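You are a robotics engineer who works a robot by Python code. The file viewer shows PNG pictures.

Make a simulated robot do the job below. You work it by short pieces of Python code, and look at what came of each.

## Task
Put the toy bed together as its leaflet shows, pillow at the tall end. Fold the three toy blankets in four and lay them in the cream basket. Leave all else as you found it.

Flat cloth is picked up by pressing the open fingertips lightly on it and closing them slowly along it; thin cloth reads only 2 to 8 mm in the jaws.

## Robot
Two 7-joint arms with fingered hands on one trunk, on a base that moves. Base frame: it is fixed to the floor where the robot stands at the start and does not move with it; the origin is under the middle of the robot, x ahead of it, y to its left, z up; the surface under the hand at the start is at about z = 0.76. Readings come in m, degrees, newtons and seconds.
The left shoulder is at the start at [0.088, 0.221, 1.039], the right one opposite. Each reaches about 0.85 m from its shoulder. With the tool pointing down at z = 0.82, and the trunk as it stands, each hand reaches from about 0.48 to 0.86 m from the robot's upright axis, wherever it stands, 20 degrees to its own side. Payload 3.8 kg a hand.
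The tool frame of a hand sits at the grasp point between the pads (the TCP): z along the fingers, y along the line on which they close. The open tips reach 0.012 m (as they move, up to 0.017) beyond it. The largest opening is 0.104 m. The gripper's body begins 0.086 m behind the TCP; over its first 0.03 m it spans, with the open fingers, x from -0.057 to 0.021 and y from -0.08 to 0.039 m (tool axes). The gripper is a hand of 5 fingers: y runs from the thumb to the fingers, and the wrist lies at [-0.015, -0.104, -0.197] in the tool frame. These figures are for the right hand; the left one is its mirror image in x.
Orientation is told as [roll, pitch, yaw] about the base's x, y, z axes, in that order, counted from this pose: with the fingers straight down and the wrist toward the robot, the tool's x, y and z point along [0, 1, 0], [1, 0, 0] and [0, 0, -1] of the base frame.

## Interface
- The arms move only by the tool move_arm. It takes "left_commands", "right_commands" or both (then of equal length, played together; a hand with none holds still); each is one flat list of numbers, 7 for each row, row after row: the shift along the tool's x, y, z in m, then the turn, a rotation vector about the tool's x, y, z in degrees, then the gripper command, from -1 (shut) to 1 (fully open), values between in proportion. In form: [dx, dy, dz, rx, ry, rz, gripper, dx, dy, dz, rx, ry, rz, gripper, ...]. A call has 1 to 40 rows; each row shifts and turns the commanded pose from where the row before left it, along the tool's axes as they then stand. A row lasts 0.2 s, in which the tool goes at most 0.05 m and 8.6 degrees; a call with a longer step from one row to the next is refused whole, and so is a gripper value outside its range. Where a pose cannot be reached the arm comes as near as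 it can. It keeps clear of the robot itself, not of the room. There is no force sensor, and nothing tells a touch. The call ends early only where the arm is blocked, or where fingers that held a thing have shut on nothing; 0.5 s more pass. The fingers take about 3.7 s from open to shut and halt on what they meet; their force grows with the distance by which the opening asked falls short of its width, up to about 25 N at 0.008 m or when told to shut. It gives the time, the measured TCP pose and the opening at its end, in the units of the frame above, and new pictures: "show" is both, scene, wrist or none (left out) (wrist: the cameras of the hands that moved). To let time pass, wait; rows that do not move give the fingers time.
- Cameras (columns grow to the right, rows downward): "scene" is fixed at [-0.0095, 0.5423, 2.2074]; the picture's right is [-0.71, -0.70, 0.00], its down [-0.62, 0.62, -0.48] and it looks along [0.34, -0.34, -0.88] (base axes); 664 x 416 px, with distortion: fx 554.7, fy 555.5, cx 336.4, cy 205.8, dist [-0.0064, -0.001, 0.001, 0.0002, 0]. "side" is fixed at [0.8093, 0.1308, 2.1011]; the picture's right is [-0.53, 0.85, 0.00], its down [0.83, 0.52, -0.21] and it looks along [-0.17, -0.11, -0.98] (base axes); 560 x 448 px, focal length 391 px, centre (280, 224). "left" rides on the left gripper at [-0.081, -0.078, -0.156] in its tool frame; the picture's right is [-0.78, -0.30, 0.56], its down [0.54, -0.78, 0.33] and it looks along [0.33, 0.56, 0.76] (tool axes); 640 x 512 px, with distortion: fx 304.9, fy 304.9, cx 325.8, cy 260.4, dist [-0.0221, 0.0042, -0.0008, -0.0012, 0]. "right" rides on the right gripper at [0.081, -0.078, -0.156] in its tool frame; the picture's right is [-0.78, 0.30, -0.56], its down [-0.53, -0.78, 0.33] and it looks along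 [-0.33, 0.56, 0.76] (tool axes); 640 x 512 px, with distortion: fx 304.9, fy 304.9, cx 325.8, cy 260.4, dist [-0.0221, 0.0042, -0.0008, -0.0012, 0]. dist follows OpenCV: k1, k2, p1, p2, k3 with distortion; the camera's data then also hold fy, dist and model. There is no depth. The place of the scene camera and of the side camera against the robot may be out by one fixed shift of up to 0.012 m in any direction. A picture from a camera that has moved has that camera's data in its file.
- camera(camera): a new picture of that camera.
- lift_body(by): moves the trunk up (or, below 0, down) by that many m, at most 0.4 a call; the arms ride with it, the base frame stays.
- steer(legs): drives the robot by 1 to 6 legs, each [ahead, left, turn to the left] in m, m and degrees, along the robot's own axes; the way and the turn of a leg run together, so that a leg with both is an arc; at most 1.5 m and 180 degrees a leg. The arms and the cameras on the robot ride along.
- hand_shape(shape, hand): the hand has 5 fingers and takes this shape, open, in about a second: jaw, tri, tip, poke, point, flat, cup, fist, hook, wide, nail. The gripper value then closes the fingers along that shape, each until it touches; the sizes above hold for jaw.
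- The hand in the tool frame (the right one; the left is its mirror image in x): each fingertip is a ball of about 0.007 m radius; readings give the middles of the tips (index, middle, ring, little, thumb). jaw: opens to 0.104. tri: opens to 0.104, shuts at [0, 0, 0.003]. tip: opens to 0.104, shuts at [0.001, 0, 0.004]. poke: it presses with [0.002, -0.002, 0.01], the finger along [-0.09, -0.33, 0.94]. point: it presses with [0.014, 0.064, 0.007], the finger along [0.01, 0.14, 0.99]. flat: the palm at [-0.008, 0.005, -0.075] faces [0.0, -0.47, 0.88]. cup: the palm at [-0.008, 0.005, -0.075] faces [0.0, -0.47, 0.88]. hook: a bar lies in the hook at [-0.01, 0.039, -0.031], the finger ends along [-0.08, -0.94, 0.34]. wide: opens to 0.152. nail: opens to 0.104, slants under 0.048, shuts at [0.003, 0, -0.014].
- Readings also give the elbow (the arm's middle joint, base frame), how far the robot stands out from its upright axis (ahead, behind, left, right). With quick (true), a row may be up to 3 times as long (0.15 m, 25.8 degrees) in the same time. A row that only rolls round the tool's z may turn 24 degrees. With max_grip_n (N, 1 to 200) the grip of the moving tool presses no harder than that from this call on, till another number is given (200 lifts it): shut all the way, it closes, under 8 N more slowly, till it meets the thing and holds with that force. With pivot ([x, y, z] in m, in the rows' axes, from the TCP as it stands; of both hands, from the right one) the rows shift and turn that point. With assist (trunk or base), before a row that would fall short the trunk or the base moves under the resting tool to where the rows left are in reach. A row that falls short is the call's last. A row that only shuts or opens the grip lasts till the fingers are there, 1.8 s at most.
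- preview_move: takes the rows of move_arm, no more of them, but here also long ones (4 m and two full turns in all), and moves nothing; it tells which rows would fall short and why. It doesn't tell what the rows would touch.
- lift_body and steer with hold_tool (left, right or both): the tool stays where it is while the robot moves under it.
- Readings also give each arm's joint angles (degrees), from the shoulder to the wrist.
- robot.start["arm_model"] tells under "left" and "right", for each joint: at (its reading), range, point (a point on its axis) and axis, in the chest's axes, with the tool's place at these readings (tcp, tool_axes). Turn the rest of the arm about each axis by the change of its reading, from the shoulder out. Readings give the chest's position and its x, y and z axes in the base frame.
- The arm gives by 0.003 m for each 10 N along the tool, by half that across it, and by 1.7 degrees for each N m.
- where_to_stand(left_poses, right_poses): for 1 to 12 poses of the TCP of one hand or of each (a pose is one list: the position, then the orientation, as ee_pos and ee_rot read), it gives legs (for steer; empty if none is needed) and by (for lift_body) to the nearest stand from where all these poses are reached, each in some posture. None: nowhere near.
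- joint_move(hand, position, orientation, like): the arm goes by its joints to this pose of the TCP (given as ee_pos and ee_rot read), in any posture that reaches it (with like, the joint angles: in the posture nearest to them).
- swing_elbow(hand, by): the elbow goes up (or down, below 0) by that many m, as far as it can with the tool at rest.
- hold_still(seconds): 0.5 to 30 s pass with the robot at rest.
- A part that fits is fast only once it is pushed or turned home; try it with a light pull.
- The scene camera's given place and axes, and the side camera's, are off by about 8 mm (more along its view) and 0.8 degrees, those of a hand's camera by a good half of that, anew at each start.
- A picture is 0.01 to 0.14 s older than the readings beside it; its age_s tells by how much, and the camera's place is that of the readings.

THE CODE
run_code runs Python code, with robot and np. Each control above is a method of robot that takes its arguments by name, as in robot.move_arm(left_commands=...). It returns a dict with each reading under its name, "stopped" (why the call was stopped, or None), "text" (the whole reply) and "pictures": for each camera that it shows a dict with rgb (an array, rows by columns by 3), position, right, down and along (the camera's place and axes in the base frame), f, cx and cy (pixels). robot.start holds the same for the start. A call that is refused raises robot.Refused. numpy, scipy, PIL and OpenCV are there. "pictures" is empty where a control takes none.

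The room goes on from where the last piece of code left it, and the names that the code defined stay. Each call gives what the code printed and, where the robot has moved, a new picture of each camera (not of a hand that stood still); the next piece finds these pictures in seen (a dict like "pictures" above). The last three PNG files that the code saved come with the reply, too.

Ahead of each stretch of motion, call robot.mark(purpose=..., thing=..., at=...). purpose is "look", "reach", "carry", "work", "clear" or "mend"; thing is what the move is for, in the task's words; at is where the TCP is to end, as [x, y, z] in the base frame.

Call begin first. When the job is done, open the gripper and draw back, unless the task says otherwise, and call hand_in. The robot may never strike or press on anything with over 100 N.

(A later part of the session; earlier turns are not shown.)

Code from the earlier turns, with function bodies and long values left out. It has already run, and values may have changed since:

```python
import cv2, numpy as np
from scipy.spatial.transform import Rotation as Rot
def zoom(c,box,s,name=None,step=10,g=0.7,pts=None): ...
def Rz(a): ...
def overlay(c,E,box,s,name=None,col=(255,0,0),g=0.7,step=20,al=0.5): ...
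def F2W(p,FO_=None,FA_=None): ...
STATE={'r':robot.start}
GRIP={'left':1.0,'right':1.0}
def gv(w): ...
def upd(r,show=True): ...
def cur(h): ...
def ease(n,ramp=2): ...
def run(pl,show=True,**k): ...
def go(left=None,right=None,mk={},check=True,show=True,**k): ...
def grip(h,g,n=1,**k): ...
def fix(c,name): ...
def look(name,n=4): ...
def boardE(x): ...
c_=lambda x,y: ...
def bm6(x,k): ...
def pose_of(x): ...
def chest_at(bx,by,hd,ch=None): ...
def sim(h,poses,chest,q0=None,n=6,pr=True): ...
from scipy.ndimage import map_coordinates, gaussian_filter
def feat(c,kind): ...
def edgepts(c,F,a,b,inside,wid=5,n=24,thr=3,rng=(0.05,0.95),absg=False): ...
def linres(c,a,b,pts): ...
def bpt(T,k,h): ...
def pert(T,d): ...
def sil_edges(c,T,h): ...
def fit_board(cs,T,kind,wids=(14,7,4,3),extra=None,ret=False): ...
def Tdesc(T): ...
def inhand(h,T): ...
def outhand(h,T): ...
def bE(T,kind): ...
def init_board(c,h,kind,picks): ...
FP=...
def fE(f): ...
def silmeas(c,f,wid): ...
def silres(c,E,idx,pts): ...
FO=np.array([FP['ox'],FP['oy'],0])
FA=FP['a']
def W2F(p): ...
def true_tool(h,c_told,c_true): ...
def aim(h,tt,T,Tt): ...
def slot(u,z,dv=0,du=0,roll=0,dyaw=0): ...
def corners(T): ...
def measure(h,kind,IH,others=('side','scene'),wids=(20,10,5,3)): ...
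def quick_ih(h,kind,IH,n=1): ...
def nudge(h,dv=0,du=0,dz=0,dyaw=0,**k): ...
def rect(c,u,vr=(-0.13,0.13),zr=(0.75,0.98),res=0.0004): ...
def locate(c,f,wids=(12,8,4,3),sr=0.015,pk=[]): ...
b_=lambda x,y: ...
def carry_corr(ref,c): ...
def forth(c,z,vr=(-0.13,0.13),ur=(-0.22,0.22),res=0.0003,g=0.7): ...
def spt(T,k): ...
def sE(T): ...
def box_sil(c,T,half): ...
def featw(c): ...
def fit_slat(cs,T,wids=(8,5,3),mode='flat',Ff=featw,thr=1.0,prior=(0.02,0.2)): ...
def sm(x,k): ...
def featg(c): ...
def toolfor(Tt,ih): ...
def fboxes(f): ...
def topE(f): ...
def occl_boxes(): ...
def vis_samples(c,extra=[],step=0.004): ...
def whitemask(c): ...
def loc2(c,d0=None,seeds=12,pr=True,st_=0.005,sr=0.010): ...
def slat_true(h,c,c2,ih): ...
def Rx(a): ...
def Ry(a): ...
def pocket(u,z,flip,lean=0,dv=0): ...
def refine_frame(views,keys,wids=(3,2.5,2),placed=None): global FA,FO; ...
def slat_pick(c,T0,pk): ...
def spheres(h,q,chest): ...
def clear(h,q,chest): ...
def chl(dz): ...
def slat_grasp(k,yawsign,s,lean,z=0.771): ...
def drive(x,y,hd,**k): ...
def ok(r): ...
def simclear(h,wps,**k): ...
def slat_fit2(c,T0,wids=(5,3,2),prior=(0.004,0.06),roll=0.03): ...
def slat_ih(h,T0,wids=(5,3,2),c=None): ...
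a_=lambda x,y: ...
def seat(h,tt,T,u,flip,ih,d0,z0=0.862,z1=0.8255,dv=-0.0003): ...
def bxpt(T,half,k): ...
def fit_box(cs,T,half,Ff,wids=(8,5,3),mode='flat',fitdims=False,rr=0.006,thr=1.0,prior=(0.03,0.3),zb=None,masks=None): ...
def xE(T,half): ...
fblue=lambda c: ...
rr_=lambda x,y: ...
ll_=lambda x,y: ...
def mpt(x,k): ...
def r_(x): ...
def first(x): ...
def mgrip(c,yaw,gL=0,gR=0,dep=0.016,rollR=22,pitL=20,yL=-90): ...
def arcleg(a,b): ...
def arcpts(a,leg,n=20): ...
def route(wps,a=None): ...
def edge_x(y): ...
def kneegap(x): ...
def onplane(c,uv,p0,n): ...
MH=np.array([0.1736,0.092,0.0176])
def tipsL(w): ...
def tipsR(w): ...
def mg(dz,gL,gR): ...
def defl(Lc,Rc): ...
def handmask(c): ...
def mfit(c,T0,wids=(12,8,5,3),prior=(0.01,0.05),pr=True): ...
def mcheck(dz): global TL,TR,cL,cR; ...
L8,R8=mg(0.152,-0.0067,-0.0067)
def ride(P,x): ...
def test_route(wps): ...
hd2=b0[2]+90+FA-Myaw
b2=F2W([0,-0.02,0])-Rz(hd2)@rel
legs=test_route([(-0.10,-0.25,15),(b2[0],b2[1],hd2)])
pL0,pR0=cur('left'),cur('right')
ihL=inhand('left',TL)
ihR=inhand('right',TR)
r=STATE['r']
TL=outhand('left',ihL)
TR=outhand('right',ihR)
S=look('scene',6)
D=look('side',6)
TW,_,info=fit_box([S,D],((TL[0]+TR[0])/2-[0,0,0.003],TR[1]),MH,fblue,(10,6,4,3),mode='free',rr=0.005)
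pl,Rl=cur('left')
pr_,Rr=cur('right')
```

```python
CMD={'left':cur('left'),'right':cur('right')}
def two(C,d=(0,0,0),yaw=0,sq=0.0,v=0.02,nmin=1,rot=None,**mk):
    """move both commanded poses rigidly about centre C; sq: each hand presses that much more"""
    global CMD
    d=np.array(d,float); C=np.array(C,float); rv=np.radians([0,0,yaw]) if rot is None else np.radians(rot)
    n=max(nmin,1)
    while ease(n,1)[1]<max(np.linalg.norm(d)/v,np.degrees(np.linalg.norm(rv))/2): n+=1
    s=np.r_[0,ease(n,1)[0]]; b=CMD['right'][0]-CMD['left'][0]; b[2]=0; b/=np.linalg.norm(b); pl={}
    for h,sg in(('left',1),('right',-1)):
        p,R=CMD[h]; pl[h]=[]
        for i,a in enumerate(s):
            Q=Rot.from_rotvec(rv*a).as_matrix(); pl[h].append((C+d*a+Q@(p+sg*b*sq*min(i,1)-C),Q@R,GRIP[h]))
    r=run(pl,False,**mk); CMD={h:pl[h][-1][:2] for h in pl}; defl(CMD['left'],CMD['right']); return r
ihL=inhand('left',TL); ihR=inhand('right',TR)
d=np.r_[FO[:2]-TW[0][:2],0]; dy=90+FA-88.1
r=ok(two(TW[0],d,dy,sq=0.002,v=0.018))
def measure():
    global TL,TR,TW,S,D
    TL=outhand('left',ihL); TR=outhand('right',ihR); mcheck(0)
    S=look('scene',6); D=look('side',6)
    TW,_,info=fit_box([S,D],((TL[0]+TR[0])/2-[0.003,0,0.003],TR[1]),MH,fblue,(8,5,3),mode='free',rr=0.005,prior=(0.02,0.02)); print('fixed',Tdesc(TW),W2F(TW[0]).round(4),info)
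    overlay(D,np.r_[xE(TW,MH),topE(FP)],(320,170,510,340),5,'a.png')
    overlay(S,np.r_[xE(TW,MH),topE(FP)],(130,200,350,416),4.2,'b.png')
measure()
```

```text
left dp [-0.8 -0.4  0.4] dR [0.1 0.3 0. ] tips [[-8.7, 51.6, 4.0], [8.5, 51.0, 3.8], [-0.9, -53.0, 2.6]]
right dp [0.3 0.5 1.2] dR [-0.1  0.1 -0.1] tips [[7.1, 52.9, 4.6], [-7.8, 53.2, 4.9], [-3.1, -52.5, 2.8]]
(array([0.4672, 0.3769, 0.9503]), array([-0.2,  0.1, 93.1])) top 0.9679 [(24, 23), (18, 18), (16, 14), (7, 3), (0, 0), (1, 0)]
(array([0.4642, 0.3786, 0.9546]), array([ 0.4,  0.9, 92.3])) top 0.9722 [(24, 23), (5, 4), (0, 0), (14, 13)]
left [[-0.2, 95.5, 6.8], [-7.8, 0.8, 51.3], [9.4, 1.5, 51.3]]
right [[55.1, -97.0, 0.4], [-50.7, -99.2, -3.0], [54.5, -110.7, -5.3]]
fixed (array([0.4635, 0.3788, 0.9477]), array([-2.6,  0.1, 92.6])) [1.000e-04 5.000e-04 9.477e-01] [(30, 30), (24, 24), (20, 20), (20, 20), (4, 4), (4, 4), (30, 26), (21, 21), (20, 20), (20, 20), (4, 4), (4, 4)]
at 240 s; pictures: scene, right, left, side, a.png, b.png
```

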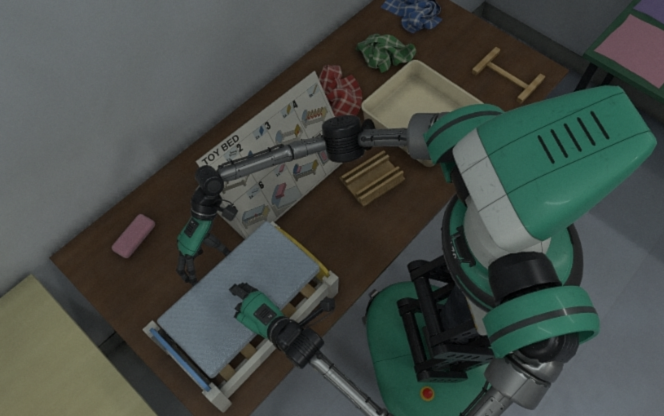

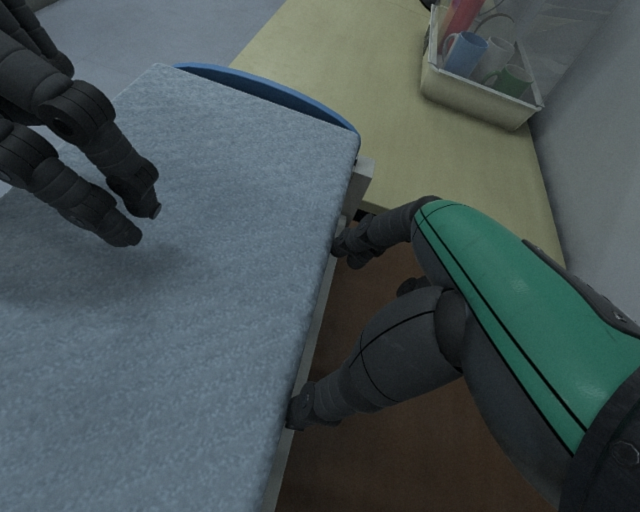

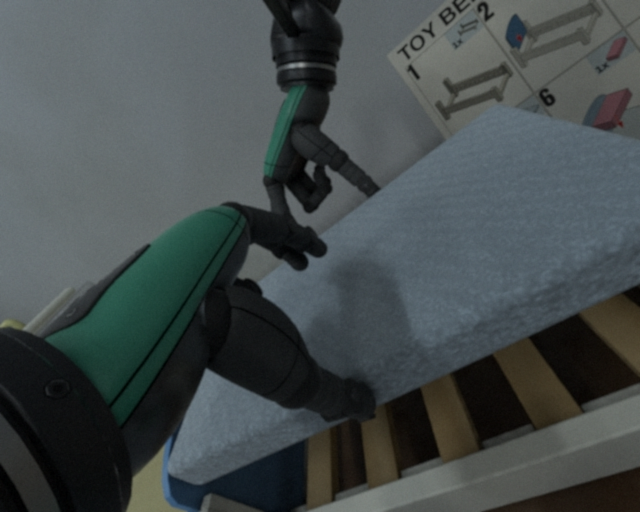

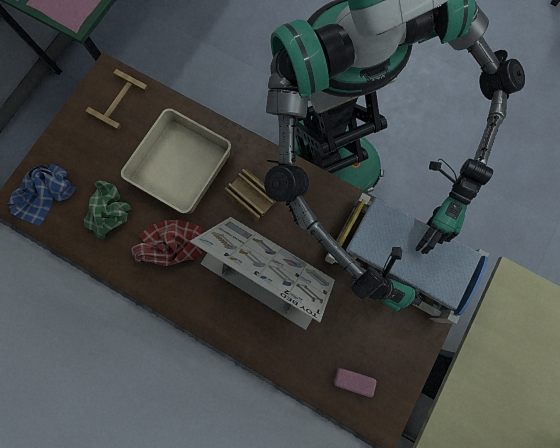

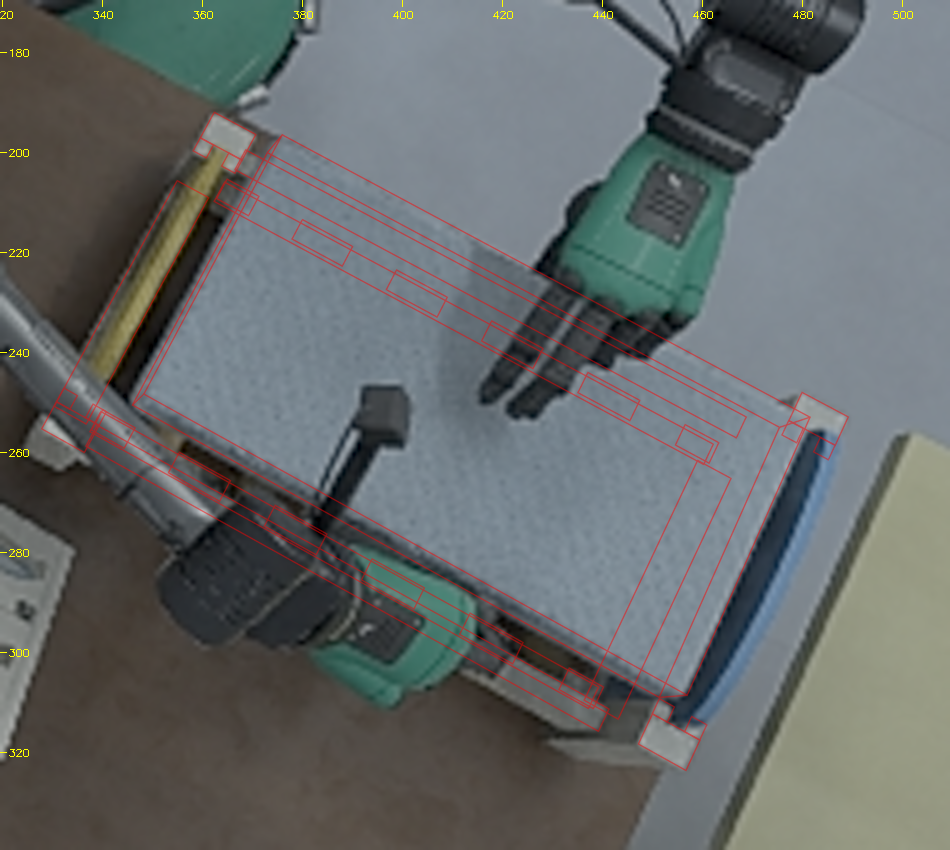

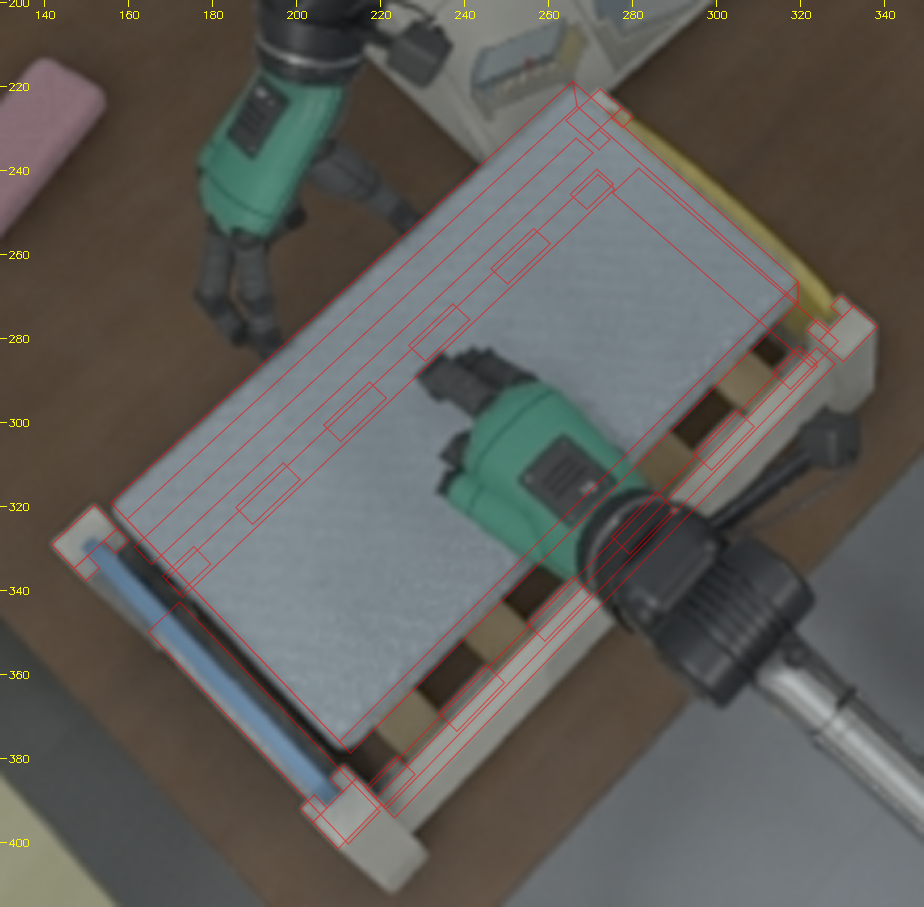

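```python
ihL=inhand('left',TL); ihR=inhand('right',TR)
r=ok(two(TW[0],[0,-0.0005,-0.068],0.1,v=0.014))
measure()
```

```text
left dp [-1.  -0.1  0.1] dR [ 0.2  0.3 -0.1] tips [[-8.7, 51.6, 4.0], [8.5, 51.0, 3.8], [-0.9, -53.0, 2.6]]
right dp [0.  0.5 1.4] dR [ 0.   0.1 -0.3] tips [[8.7, 52.9, 4.8], [-7.8, 53.2, 4.9], [-3.1, -52.5, 2.8]]
(array([0.4654, 0.3785, 0.8844]), array([ 0.5,  0.2, 93. ])) top 0.902 [(23, 22), (26, 24), (16, 16), (8, 1), (0, 0), (4, 3)]
(array([0.4641, 0.3764, 0.8838]), array([ 0.9, -0.8, 92.4])) top 0.9014 [(24, 23), (6, 5), (0, 0), (16, 14)]
left [[-2.3, 94.0, 3.3], [-9.8, -0.1, 48.9], [7.4, 0.6, 48.9]]
right [[57.1, -95.4, 3.0], [-48.9, -98.9, 2.2], [56.1, -110.8, -2.9]]
fixed (array([0.4623, 0.3795, 0.8838]), array([-1.9,  1. , 92.5])) [-0.0011  0.0013  0.8838] [(30, 30), (24, 24), (20, 20), (20, 20), (4, 4), (4, 4), (30, 29), (23, 23), (20, 20), (20, 20), (4, 4), (4, 4)]
at 241 s; pictures: scene, right, left, side, a.png, b.png
```

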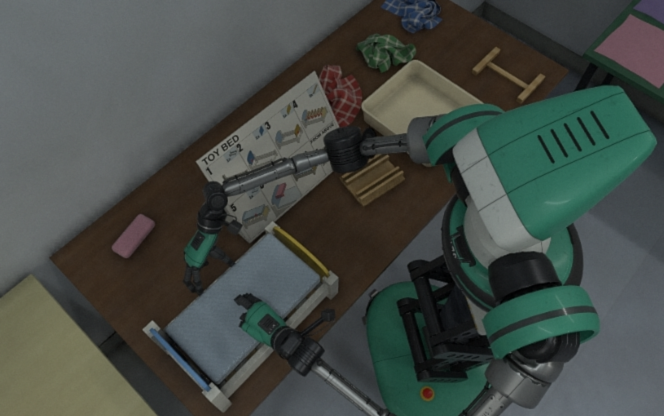

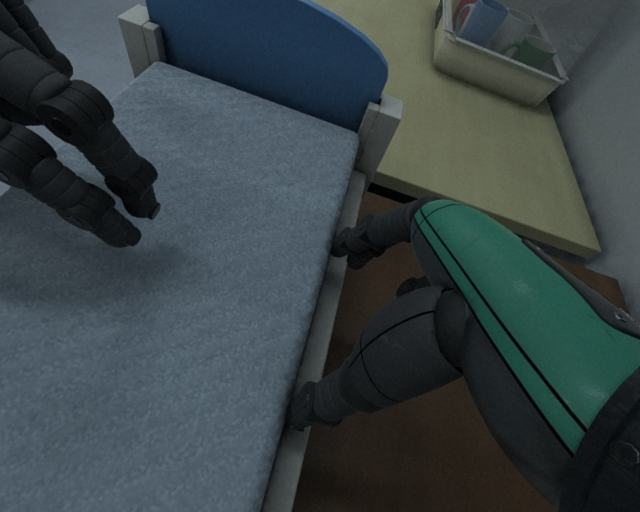

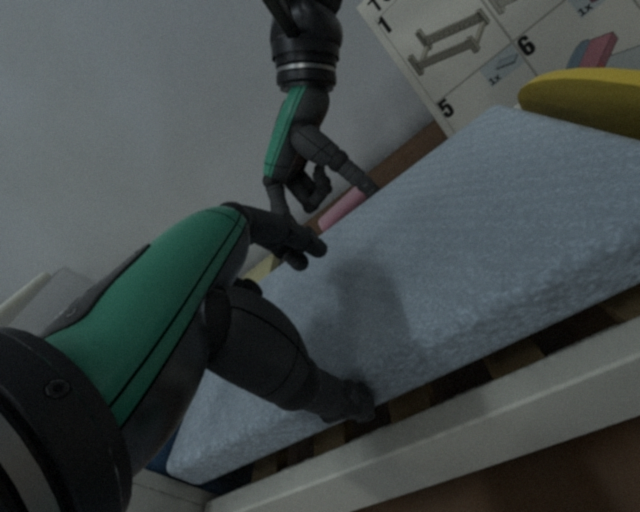

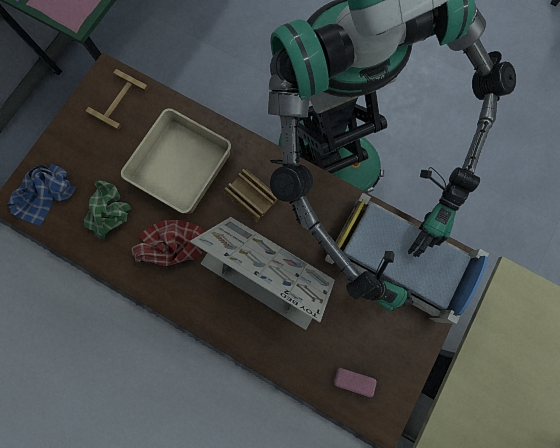

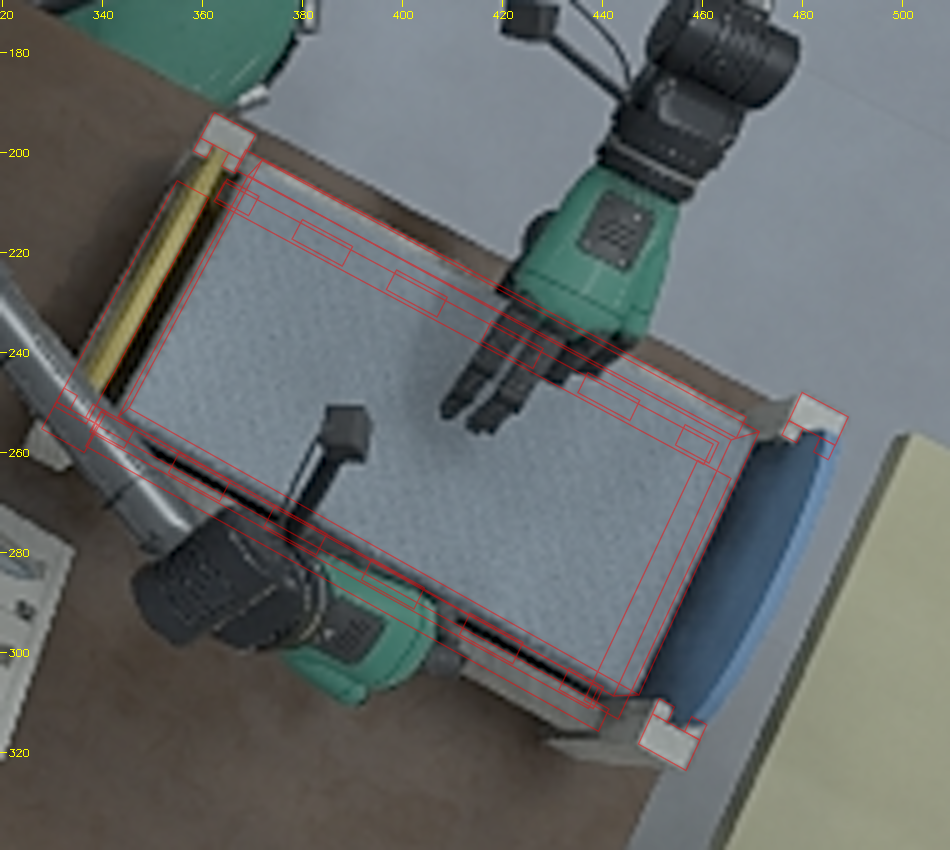

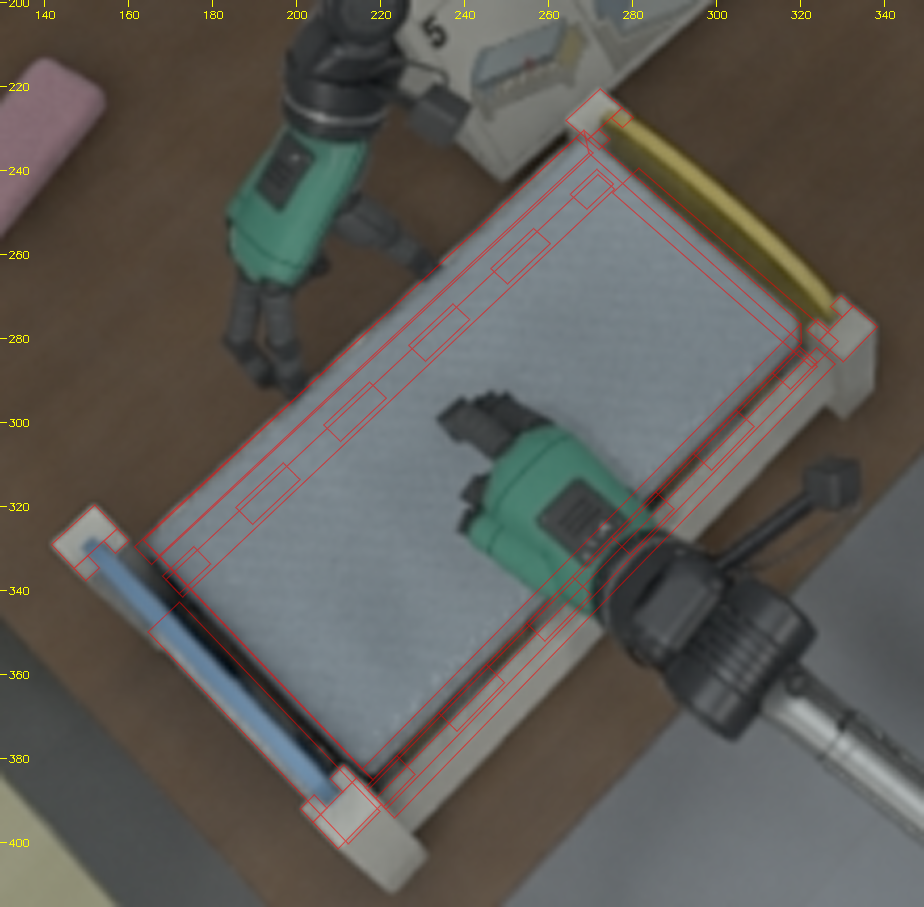

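```python
r=ok(two(TW[0],[0.0007,-0.0005,-0.021],0.1,v=0.006))
robot.mark(purpose='clear',thing='mattress',at=[float(x) for x in CMD['left'][0]+[-0.015,0,0]])
e=Rz(FA)@[1,0,0]
pl,Rl=CMD['left']; pr_,Rr=CMD['right']
r=ok(go(left=[(pl-e*0.012+[0,0,0.001],Rl,None,0.002)],right=[(pr_+e*0.012+[0,0,0.001],Rr,None,0.002)],start=CMD,check=False))
S=look('scene',6); D=look('side',6)
TW,_,info=fit_box([S,D],(np.r_[FO[:2],0.8305+MH[2]],Rz(90+FA)),MH,fblue,(5,3),mode='free',rr=0.005,prior=(0.02,0.02)); print('fixed',Tdesc(TW),W2F(TW[0]).round(4),info)
overlay(S,np.r_[xE(TW,MH)],(130,200,350,416),4.2,'b.png')
```

```text
left dp [-1.1 -0.5  0.6] dR [ 0.2  0.2 -0.2] tips [[-8.7, 51.6, 4.0], [8.5, 51.0, 3.8], [-0.9, -53.0, 2.6]]
right dp [0.5 0.7 2.2] dR [ 0.1 -0.  -0.3] tips [[8.7, 52.9, 4.8], [-7.8, 53.2, 4.9], [-3.1, -52.5, 2.8]]
t 244.9 stopped: None base [0.0929, -0.0734, 56.8] chest [0.0863, -0.0784, 1.22]
  left [0.408, 0.373, 0.8947] [0.3, -26.4, 3.3] w 0.0907 q [47.1, 34.5, -60.8, 93.8, 60.5, -27.4, -9.0] elb [-0.0961, 0.309, 1.0401]
  right [0.5774, 0.384, 0.8669] [21.6, 0.2, 88.0] w 0.0965 q [62.7, 22.6, -47.1, 41.4, 84.9, -60.1, -25.8] elb [0.506, -0.0109, 1.0888]
   ["left joints allow a turn about the tool's z of: [160.0, -100.0]", "right joints allow a turn about the tool's z of: [90.0, -10.0]"]
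fixed (array([0.465 , 0.3778, 0.8507]), array([-0.1,  0.9, 92.5])) [ 1.500e-03 -5.000e-04  8.507e-01] [(30, 30), (23, 23), (20, 20), (20, 20), (4, 4), (4, 4), (30, 30), (27, 27), (20, 20), (20, 20), (4, 4), (4, 4)]
at 245 s; pictures: scene, right, left, side, b.png
```

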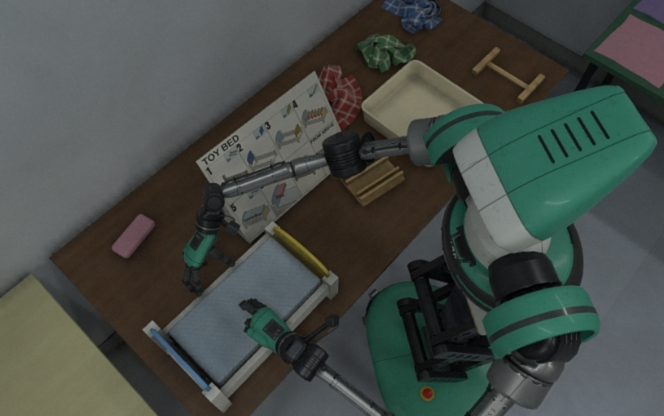

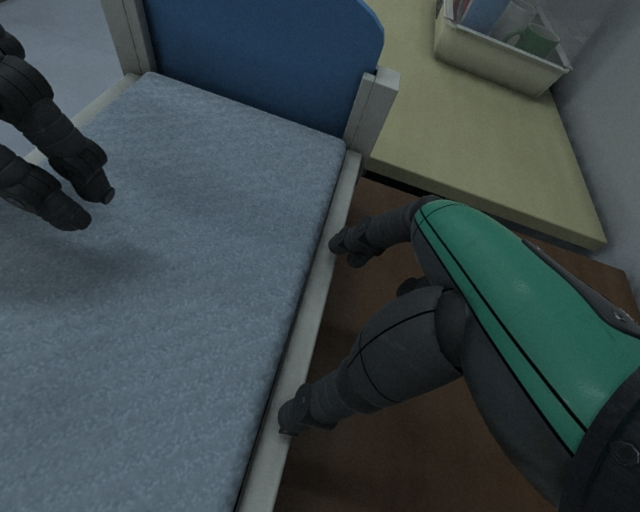

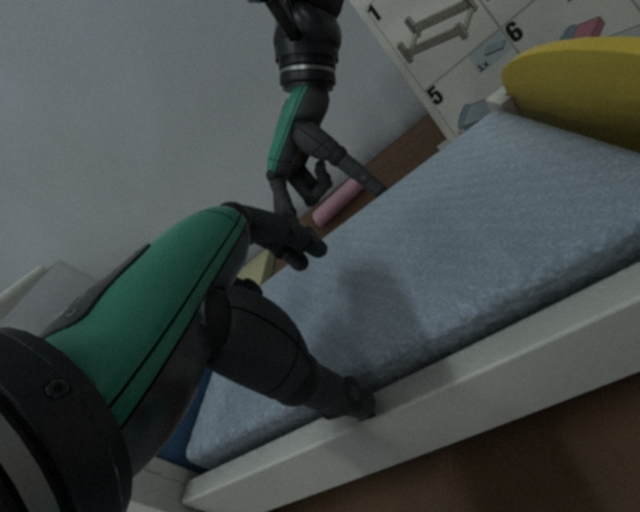

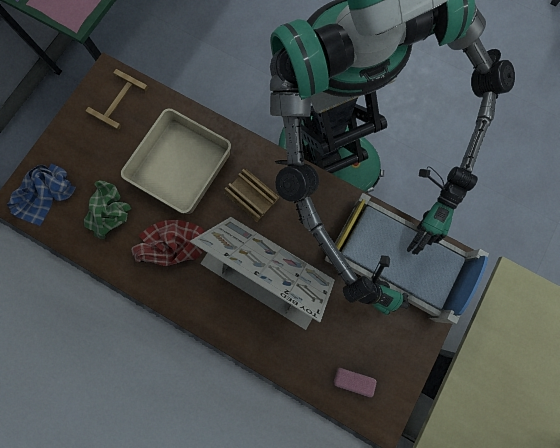

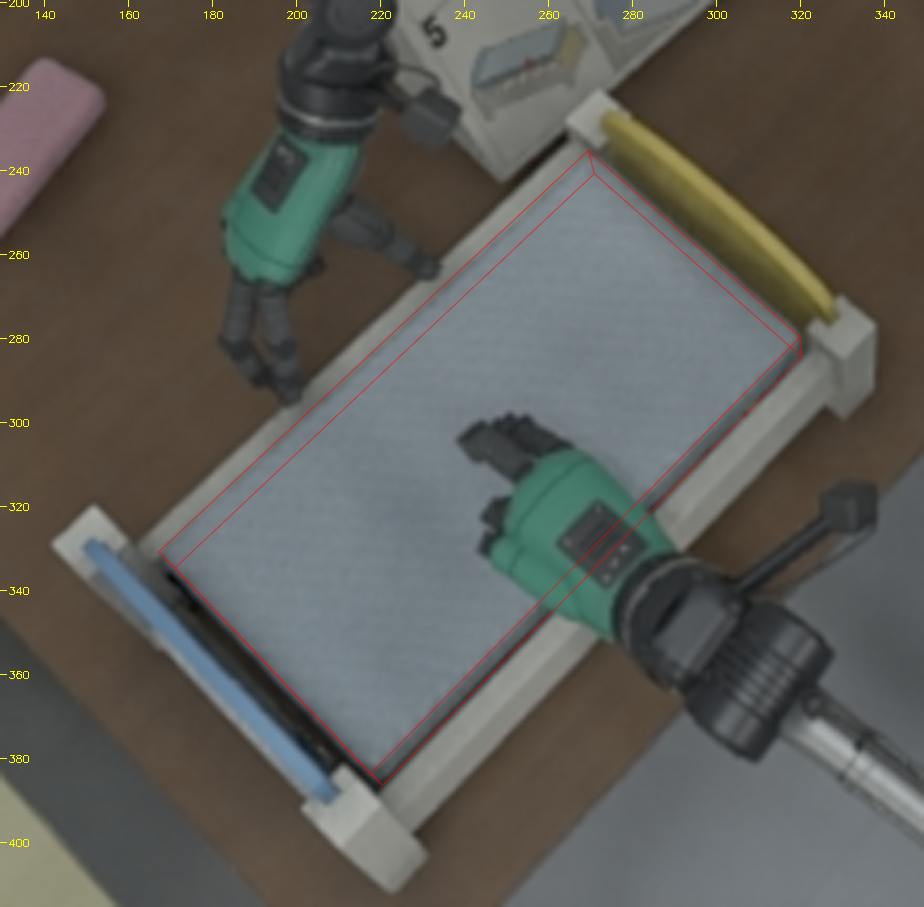

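```python
def fpink(c):
    g=gaussian_filter(c['rgb'].astype(np.float32),(0.7,0.7,0)); return g[...,2]
cl_=look('left')
TP,hP,info=fit_box([S,D],(np.array([0.885,0.465,0.7585+0.014]),Rz(105)),[0.065,0.03,0.014],fpink,(10,6,4,3),mode='flat',fitdims=True,rr=0.009)
print(Tdesc(TP),hP*2,info)
overlay(S,xE(TP,hP),(95,195,175,275),8,'a.png'); overlay(D,xE(TP,hP),(320,350,400,420),8,'b.png')
```

```text
(array([0.8802, 0.4597, 0.7721]), array([  0. ,   0. , 105.3])) [0.12576357 0.05536732 0.02711604] [(30, 30), (30, 30), (20, 20), (20, 20), (4, 4), (4, 4), (30, 30), (30, 30), (20, 20), (20, 20), (4, 4), (4, 4)]
at 245 s; pictures: a.png, b.png
```

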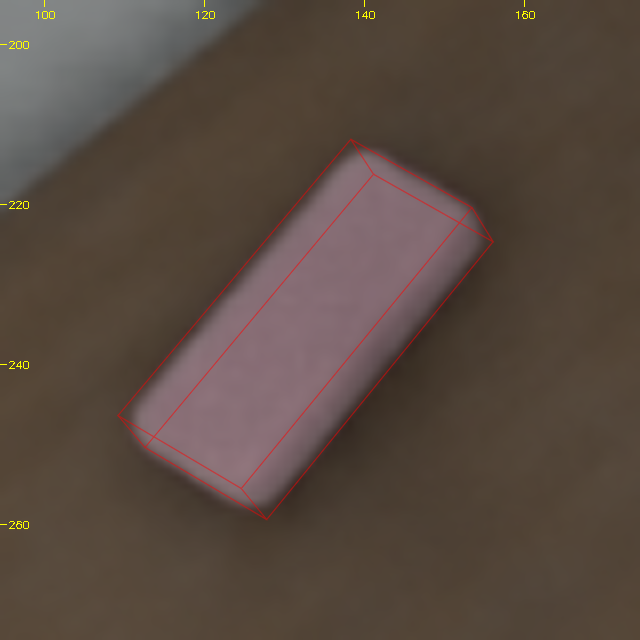

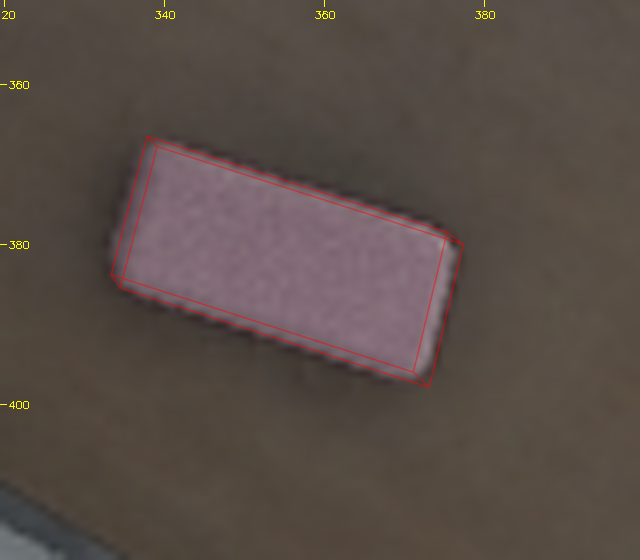

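```python
Eg=np.array([[[edge_x(y),y,0.7585],[edge_x(y+.1),y+.1,0.7585]] for y in np.arange(-0.5,0.5,0.1)])
overlay(S,Eg,(340,200,560,416),4,'a.png'); overlay(D,Eg,(260,60,420,220),5.5,'b.png')
Pg=([0.880,0.460,0.775],[0,-6,15.3]); Pp=(F2W([0,0.13,0.885]),[0,-6,92.7])
for st_ in[(0.04,0.28,70),(0.05,0.30,65),(0.05,0.30,75)]:
    ch=chest_at(*st_); print(st_)
    o=sim('right',[([0.62,0.40,1.0],[0,0,60]),([0.86,0.46,0.88],[0,-6,15.3]),Pg,([0.86,0.46,0.9],[0,-6,15.3]),([0.6,0.48,0.97],[0,-6,70]),Pp],ch); print([round(clear('right',x[0],ch),3) for x in o])
```

```text
(0.04, 0.28, 70)
right [0.62 0.4  1.  ] [ 0.  0. 60.] q [ 45. 133. -67. 127.  98. -22.  13.] err 0.0 0.0 elb [0.44 0.05 1.36] wr [0.58 0.3  1.2 ]
right [0.86 0.46 0.88] [-0. -6. 15.] q [ 40.  84. -56.  70.  51. -41.  64.] err 0.0 0.0 elb [0.54 0.18 1.18] wr [0.74 0.41 1.07]
right [0.88  0.46  0.775] [-0. -6. 15.] q [ 40.  66. -58.  44.  49. -29.  57.] err 0.0 0.0 elb [0.53 0.24 1.11] wr [0.76 0.41 0.96]
right [0.86 0.46 0.9 ] [-0. -6. 15.] q [ 40.  85. -55.  72.  52. -43.  63.] err 0.0 0.0 elb [0.54 0.17 1.19] wr [0.74 0.41 1.09]
right [0.6  0.48 0.97] [ 0. -6. 70.] q [ 28. 123. -55. 124.  76. -10.  32.] err 0.0 0.0 elb [0.48 0.11 1.35] wr [0.57 0.36 1.16]
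right [0.457 0.508 0.885] [ 0. -6. 93.] q [ 39. 104. -72. 133.  42. -16.  40.] err 0.0 0.0 elb [0.52 0.12 1.26] wr [0.48 0.38 1.07]
[np.float64(0.174), np.float64(0.125), np.float64(0.1), np.float64(0.133), np.float64(0.223), np.float64(0.273)]
(0.05, 0.3, 65)
right [0.62 0.4  1.  ] [ 0.  0. 60.] q [ 42. 130. -63. 128.  96. -23.  15.] err 0.0 0.0 elb [0.44 0.05 1.36] wr [0.58 0.3  1.2 ]
right [0.86 0.46 0.88] [-0. -6. 15.] q [ 39.  79. -50.  72.  47. -45.  61.] err 0.0 0.0 elb [0.54 0.17 1.16] wr [0.74 0.41 1.07]
right [0.88  0.46  0.775] [-0. -6. 15.] q [ 40.  62. -52.  47.  43. -32.  55.] err 0.0 0.0 elb [0.53 0.23 1.1 ] wr [0.76 0.41 0.96]
right [0.86 0.46 0.9 ] [-0. -6. 15.] q [ 39.  80. -49.  74.  48. -47.  60.] err 0.0 0.0 elb [0.54 0.17 1.17] wr [0.74 0.41 1.09]
right [0.6  0.48 0.97] [ 0. -6. 70.] q [ 28. 119. -51. 125.  75. -14.  30.] err 0.0 0.0 elb [0.49 0.09 1.34] wr [0.57 0.36 1.16]
right [0.457 0.508 0.885] [ 0. -6. 93.] q [ 32. 101. -63. 133.  43. -19.  37.] err 0.0 0.0 elb [0.52 0.11 1.25] wr [0.48 0.38 1.07]
[np.float64(0.174), np.float64(0.121), np.float64(0.095), np.float64(0.128), np.float64(0.223), np.float64(0.267)]
(0.05, 0.3, 75)
right [0.62 0.4  1.  ] [ 0.  0. 60.] q [ 55. 143. -80. 131. 103. -23.   4.] err 0.0 0.0 elb [0.42 0.06 1.36] wr [0.58 0.3  1.2 ]
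right [0.86 0.46 0.88] [-0. -6. 15.] q [ 52.  97. -80.  79.  53. -34.  74.] err 0.0 0.0 elb [0.55 0.2  1.22] wr [0.74 0.41 1.07]
right [0.88  0.46  0.775] [-0. -6. 15.] q [ 43.  80. -81.  56.  50. -22.  79.] err 0.0 0.0 elb [0.56 0.25 1.16] wr [0.76 0.41 0.96]
right [0.86 0.46 0.9 ] [-0. -6. 15.] q [ 46.  99. -72.  80.  55. -35.  73.] err 0.0 0.0 elb [0.55 0.19 1.24] wr [0.74 0.41 1.09]
right [0.6  0.48 0.97] [ 0. -6. 70.] q [ 31. 134. -68. 129.  58.  -2.  50.] err 0.0 0.0 elb [0.47 0.14 1.38] wr [0.57 0.36 1.16]
right [0.457 0.508 0.885] [ 0. -6. 93.] q [ 55. 114. -93. 138.  31. -14.  46.] err 0.0 0.0 elb [0.52 0.13 1.28] wr [0.48 0.38 1.07]
[np.float64(0.174), np.float64(0.134), np.float64(0.105), np.float64(0.142), np.float64(0.223), np.float64(0.278)]
at 245 s; pictures: a.png, b.png
```

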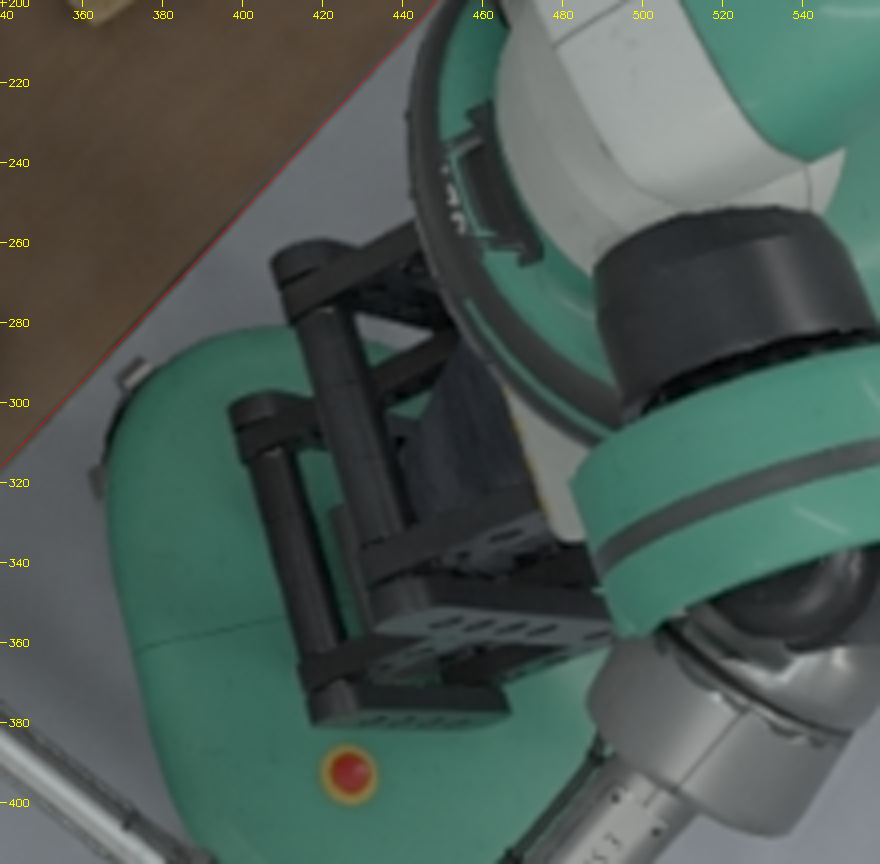

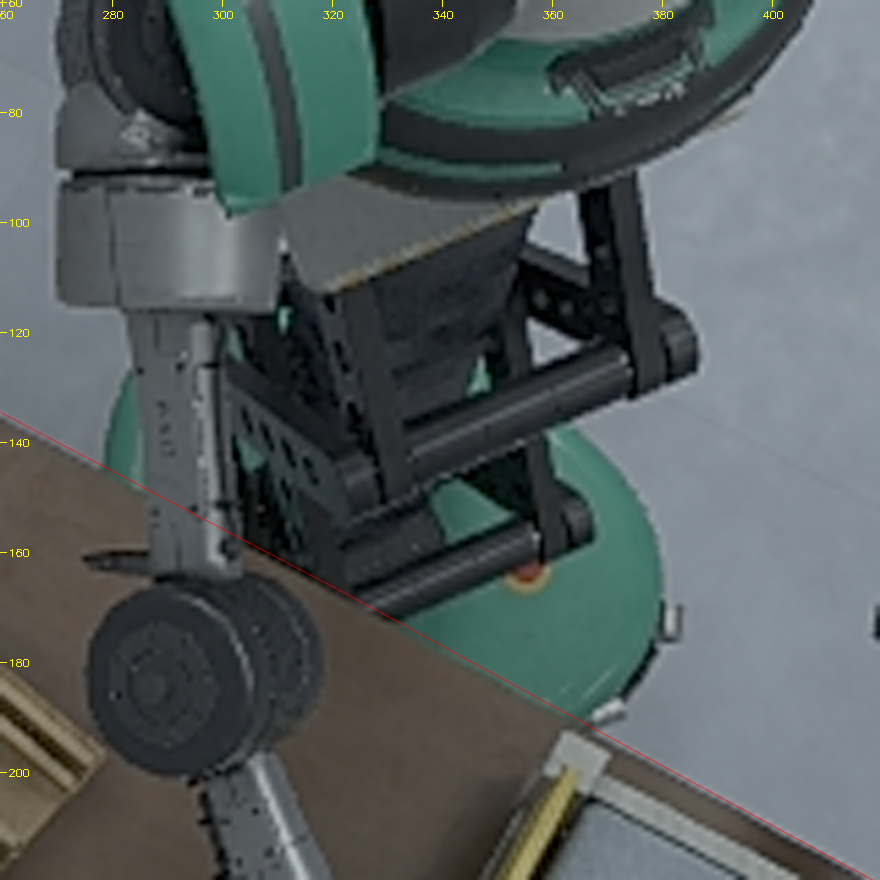

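```python
robot.mark(purpose='clear',thing='mattress',at=[0.68,0.40,0.98])
pl,Rl=cur('left'); pr_,Rr=cur('right')
wl=[(pl+[-0.01,0,0.05],Rl,None,0.03),([0.35,0.33,1.05],[0,-10,10],None)]
wr=[(pr_+[0.015,0,0.04],Rr,None,0.03),([0.675,0.40,0.97],[0,-3,55],gv(0.078))]
simclear('right',wr)
r=ok(go(left=wl,right=wr))
legs,pts=route([(0.045,0.29,62)]); print(legs,min(kneegap(x) for x in pts))
robot.mark(purpose='reach',thing='pillow',at=[0.88,0.46,0.775])
r=ok(upd(robot.steer(legs=legs,hold_tool='right')))
```

```text
[(0.057, 0.0), (0.059, 0.0), (0.062, 0.0), (0.08, 0.0), (0.099, 0.0), (0.119, 0.0), (0.123, 0.0), (0.128, 0.0), (0.131, 0.0)] [ 74.  29. -61.  58.  47. -60.  28.] [ 0.53 -0.02  1.14]
8 rows: ['every row is in reach']
8 rows: ['every row is in reach']
t 247.0 stopped: None base [0.0929, -0.0734, 56.8] chest [0.0863, -0.0783, 1.22]
  left [0.3494, 0.3304, 1.0488] [-0.2, -10.2, 10.3] w 0.0907 q [62.4, 38.5, -54.0, 116.5, 57.5, -68.5, 20.1] elb [-0.0939, 0.346, 1.1039]
  right [0.6741, 0.4003, 0.97] [0.0, -3.3, 55.2] w 0.0806 q [74.7, 30.0, -62.3, 58.6, 48.1, -59.2, 28.9] elb [0.5362, -0.0208, 1.141]
   ["left joints allow a turn about the tool's z of: [190.0, -150.0]", "right joints allow a turn about the tool's z of: [60.0, -40.0]"]
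[[0.2885095757523555, 0.2262928498061377, 5.200000000000003]] 0.045598729102639124
t 255.3 stopped: None base [0.0446, 0.2945, 61.7] chest [0.042, 0.2874, 1.2201]
  left [0.2684, 0.7172, 1.0493] [-0.2, -10.2, 15.2] w 0.0907 q [62.4, 38.5, -54.0, 116.5, 57.5, -68.5, 20.1] elb [-0.1749, 0.695, 1.104]
  right [0.6769, 0.4009, 0.9705] [-0.1, -3.1, 55.2] w 0.0806 q [49.5, 113.7, -66.7, 115.9, 82.4, -27.4, 21.5] elb [0.473, 0.0341, 1.2911]
at 255 s; pictures: scene, right, left, side
```

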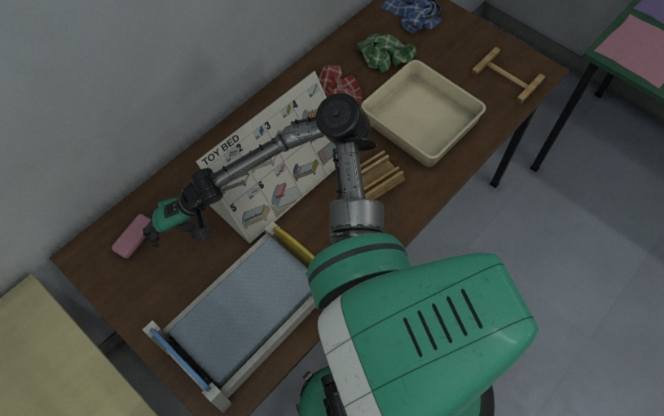

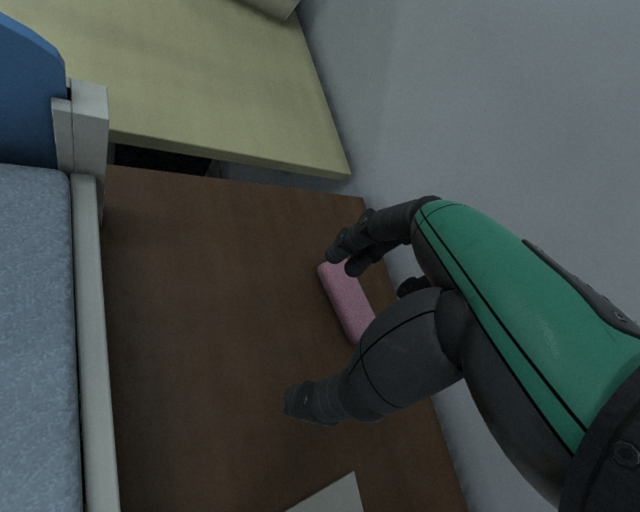

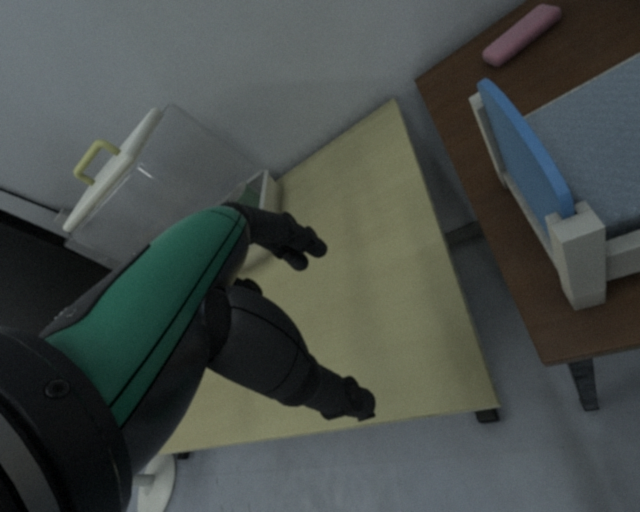

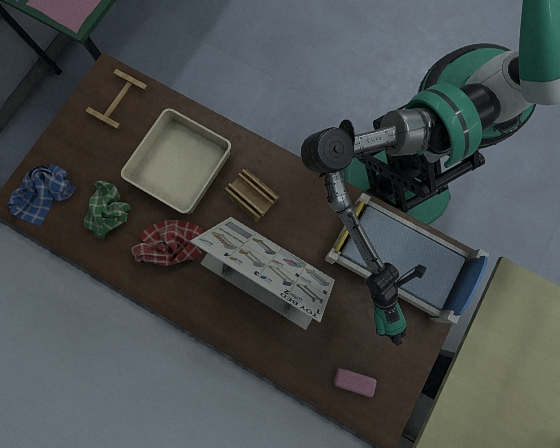

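```python
O=[0,-3,15.3]
wr=[([0.86,0.455,0.86],O,None),([0.878,0.459,0.815],O,None,0.03)]
simclear('right',wr+[([0.880,0.460,0.7755],O,None)])
r=ok(go(right=wr))
c=look('right')
PH=hP.copy()
T1,_,info=fit_box([c],(TP[0]+[0,0,0.004],TP[1]),PH,fpink,(14,9,5,3),mode='free',rr=0.009,prior=(0.01,0.03),masks=[handmask(c)]); print(Tdesc(T1),info)
overlay(c,xE(T1,PH),(150,180,500,500),2.5,'a.png')
```

```text
[(0.13, 0.0), (0.122, 0.0), (0.111, 0.0), (0.109, 0.0), (0.113, 0.0), (0.116, 0.0), (0.111, 0.0), (0.104, 0.0), (0.101, 0.0), (0.102, 0.0)] [ 53.  54. -62.  36.  53. -33.  44.] [0.52 0.25 1.1 ]
9 rows: ['every row is in reach']
8 rows: ['every row is in reach']
t 257.3 stopped: None base [0.0446, 0.2944, 61.7] chest [0.0421, 0.2874, 1.2201]
  left [0.2686, 0.7172, 1.0494] [-0.2, -10.2, 15.2] w 0.0907 q [62.4, 38.5, -54.0, 116.6, 57.5, -68.5, 20.1] elb [-0.1749, 0.695, 1.104]
  right [0.8773, 0.4598, 0.8152] [0.1, -3.1, 15.5] w 0.081 q [52.1, 61.2, -60.7, 48.2, 51.2, -38.6, 48.0] elb [0.532, 0.217, 1.1193]
   ["right joints allow a turn about the tool's z of: [40.0, -10.0]"]
(array([0.8765, 0.4588, 0.7784]), array([ -2.3,  -1.1, 105.7])) [(27, 27), (14, 14), (0, 0), (20, 19), (0, 0), (4, 3)]
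at 257 s; pictures: scene, right, side, a.png
```

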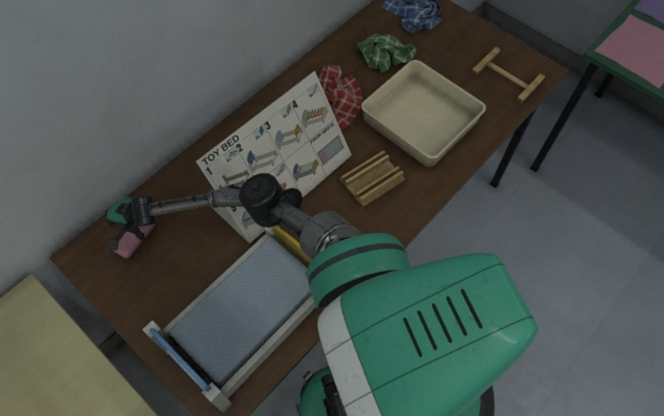

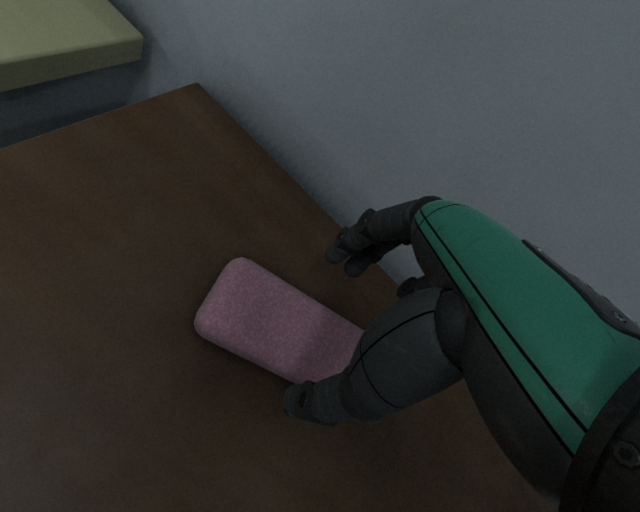

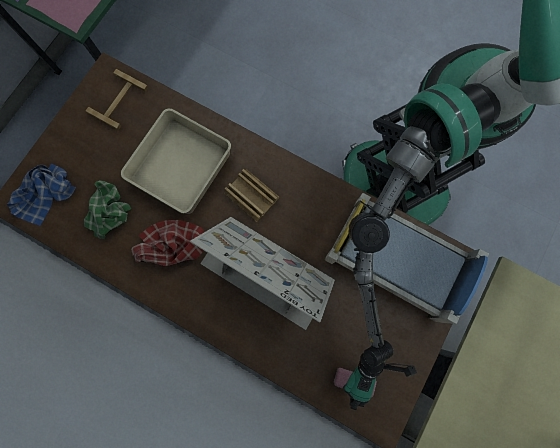

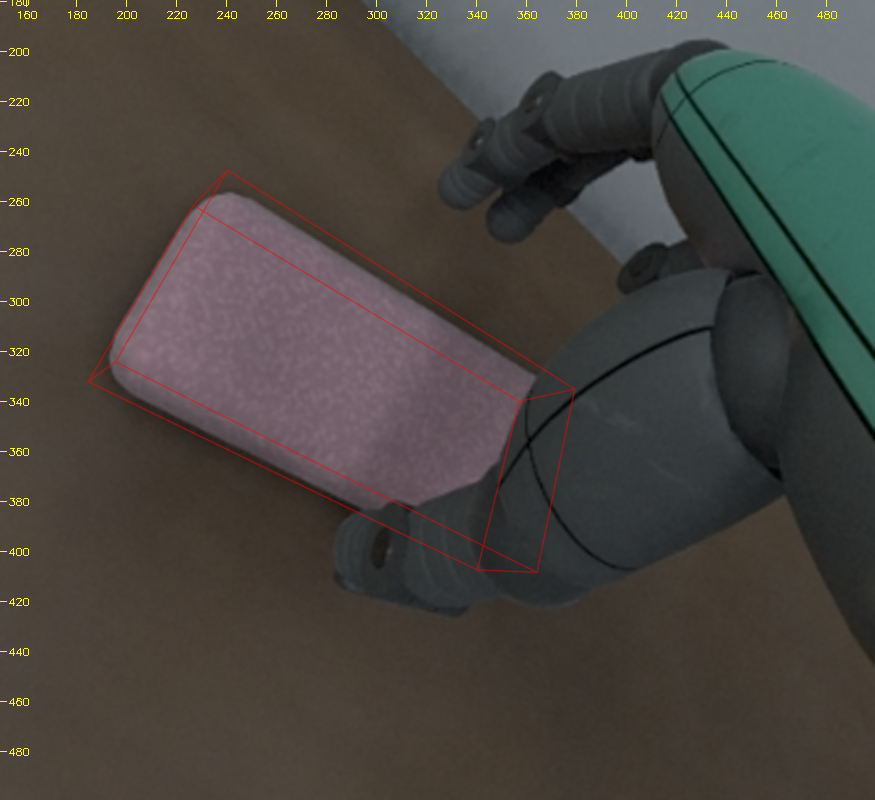

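```python
O=[0,-3,15.6]
r=ok(go(right=[([0.8775,0.459,0.7775],O,None,0.015)],show=False))
r=grip('right',gv(0.040),6,max_grip_n=9)
robot.mark(purpose='carry',thing='pillow',at=[float(x) for x in F2W([0,0.13,0.885])])
r=ok(go(right=[([0.874,0.458,0.81],O,None,0.012)],show=False)); print(r['right_gripper_width'],r['right_fingertips'])
c=look('right')
T1,_,info=fit_box([c],(T1[0]+[-0.003,0,0.033],T1[1]),PH,fpink,(14,9,5,3),mode='free',rr=0.009,prior=(0.005,0.03),masks=[handmask(c)]); print(Tdesc(T1),info)
IP=inhand('right',T1); print(IP)
overlay(c,xE(T1,PH),(150,180,500,500),2.5,'a.png')
```

```text
4 rows: ['every row is in reach']
t 260.8 stopped: None base [0.0446, 0.2945, 61.7] chest [0.042, 0.2873, 1.2201]
  left [0.2685, 0.7171, 1.0494] [-0.2, -10.2, 15.2] w 0.0907 q [62.4, 38.5, -54.0, 116.5, 57.6, -68.5, 20.1] elb [-0.1749, 0.695, 1.104]
  right [0.8777, 0.4581, 0.7774] [-0.1, -2.8, 15.5] w 0.0515 q [51.3, 55.1, -60.5, 38.2, 52.1, -33.9, 44.3] elb [0.5231, 0.2411, 1.1]
   ["right joints allow a turn about the tool's z of: [30.0, -10.0]"]
4 rows: ['every row is in reach']
0.0518 [[0.0091, 0.0317, 0.0039], [-0.0085, 0.0311, 0.0039], [-0.0259, -0.005, -0.0643], [-0.0371, -0.0062, -0.07], [-0.0002, -0.0369, 0.0032]]
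(array([0.8705, 0.4588, 0.8084]), array([ -4.6,  -5.2, 104.8])) [(9, 9), (13, 13), (0, 0), (20, 18), (0, 0), (4, 3)]
(array([ 0.00149721, -0.00363517,  0.00167903]), array([[ 0.99585412,  0.01810974, -0.0891438 ],
       [ 0.01584426, -0.99953491, -0.02605618],
       [-0.08957421,  0.02453573, -0.99567789]]))
at 262 s; pictures: scene, right, side, a.png
```

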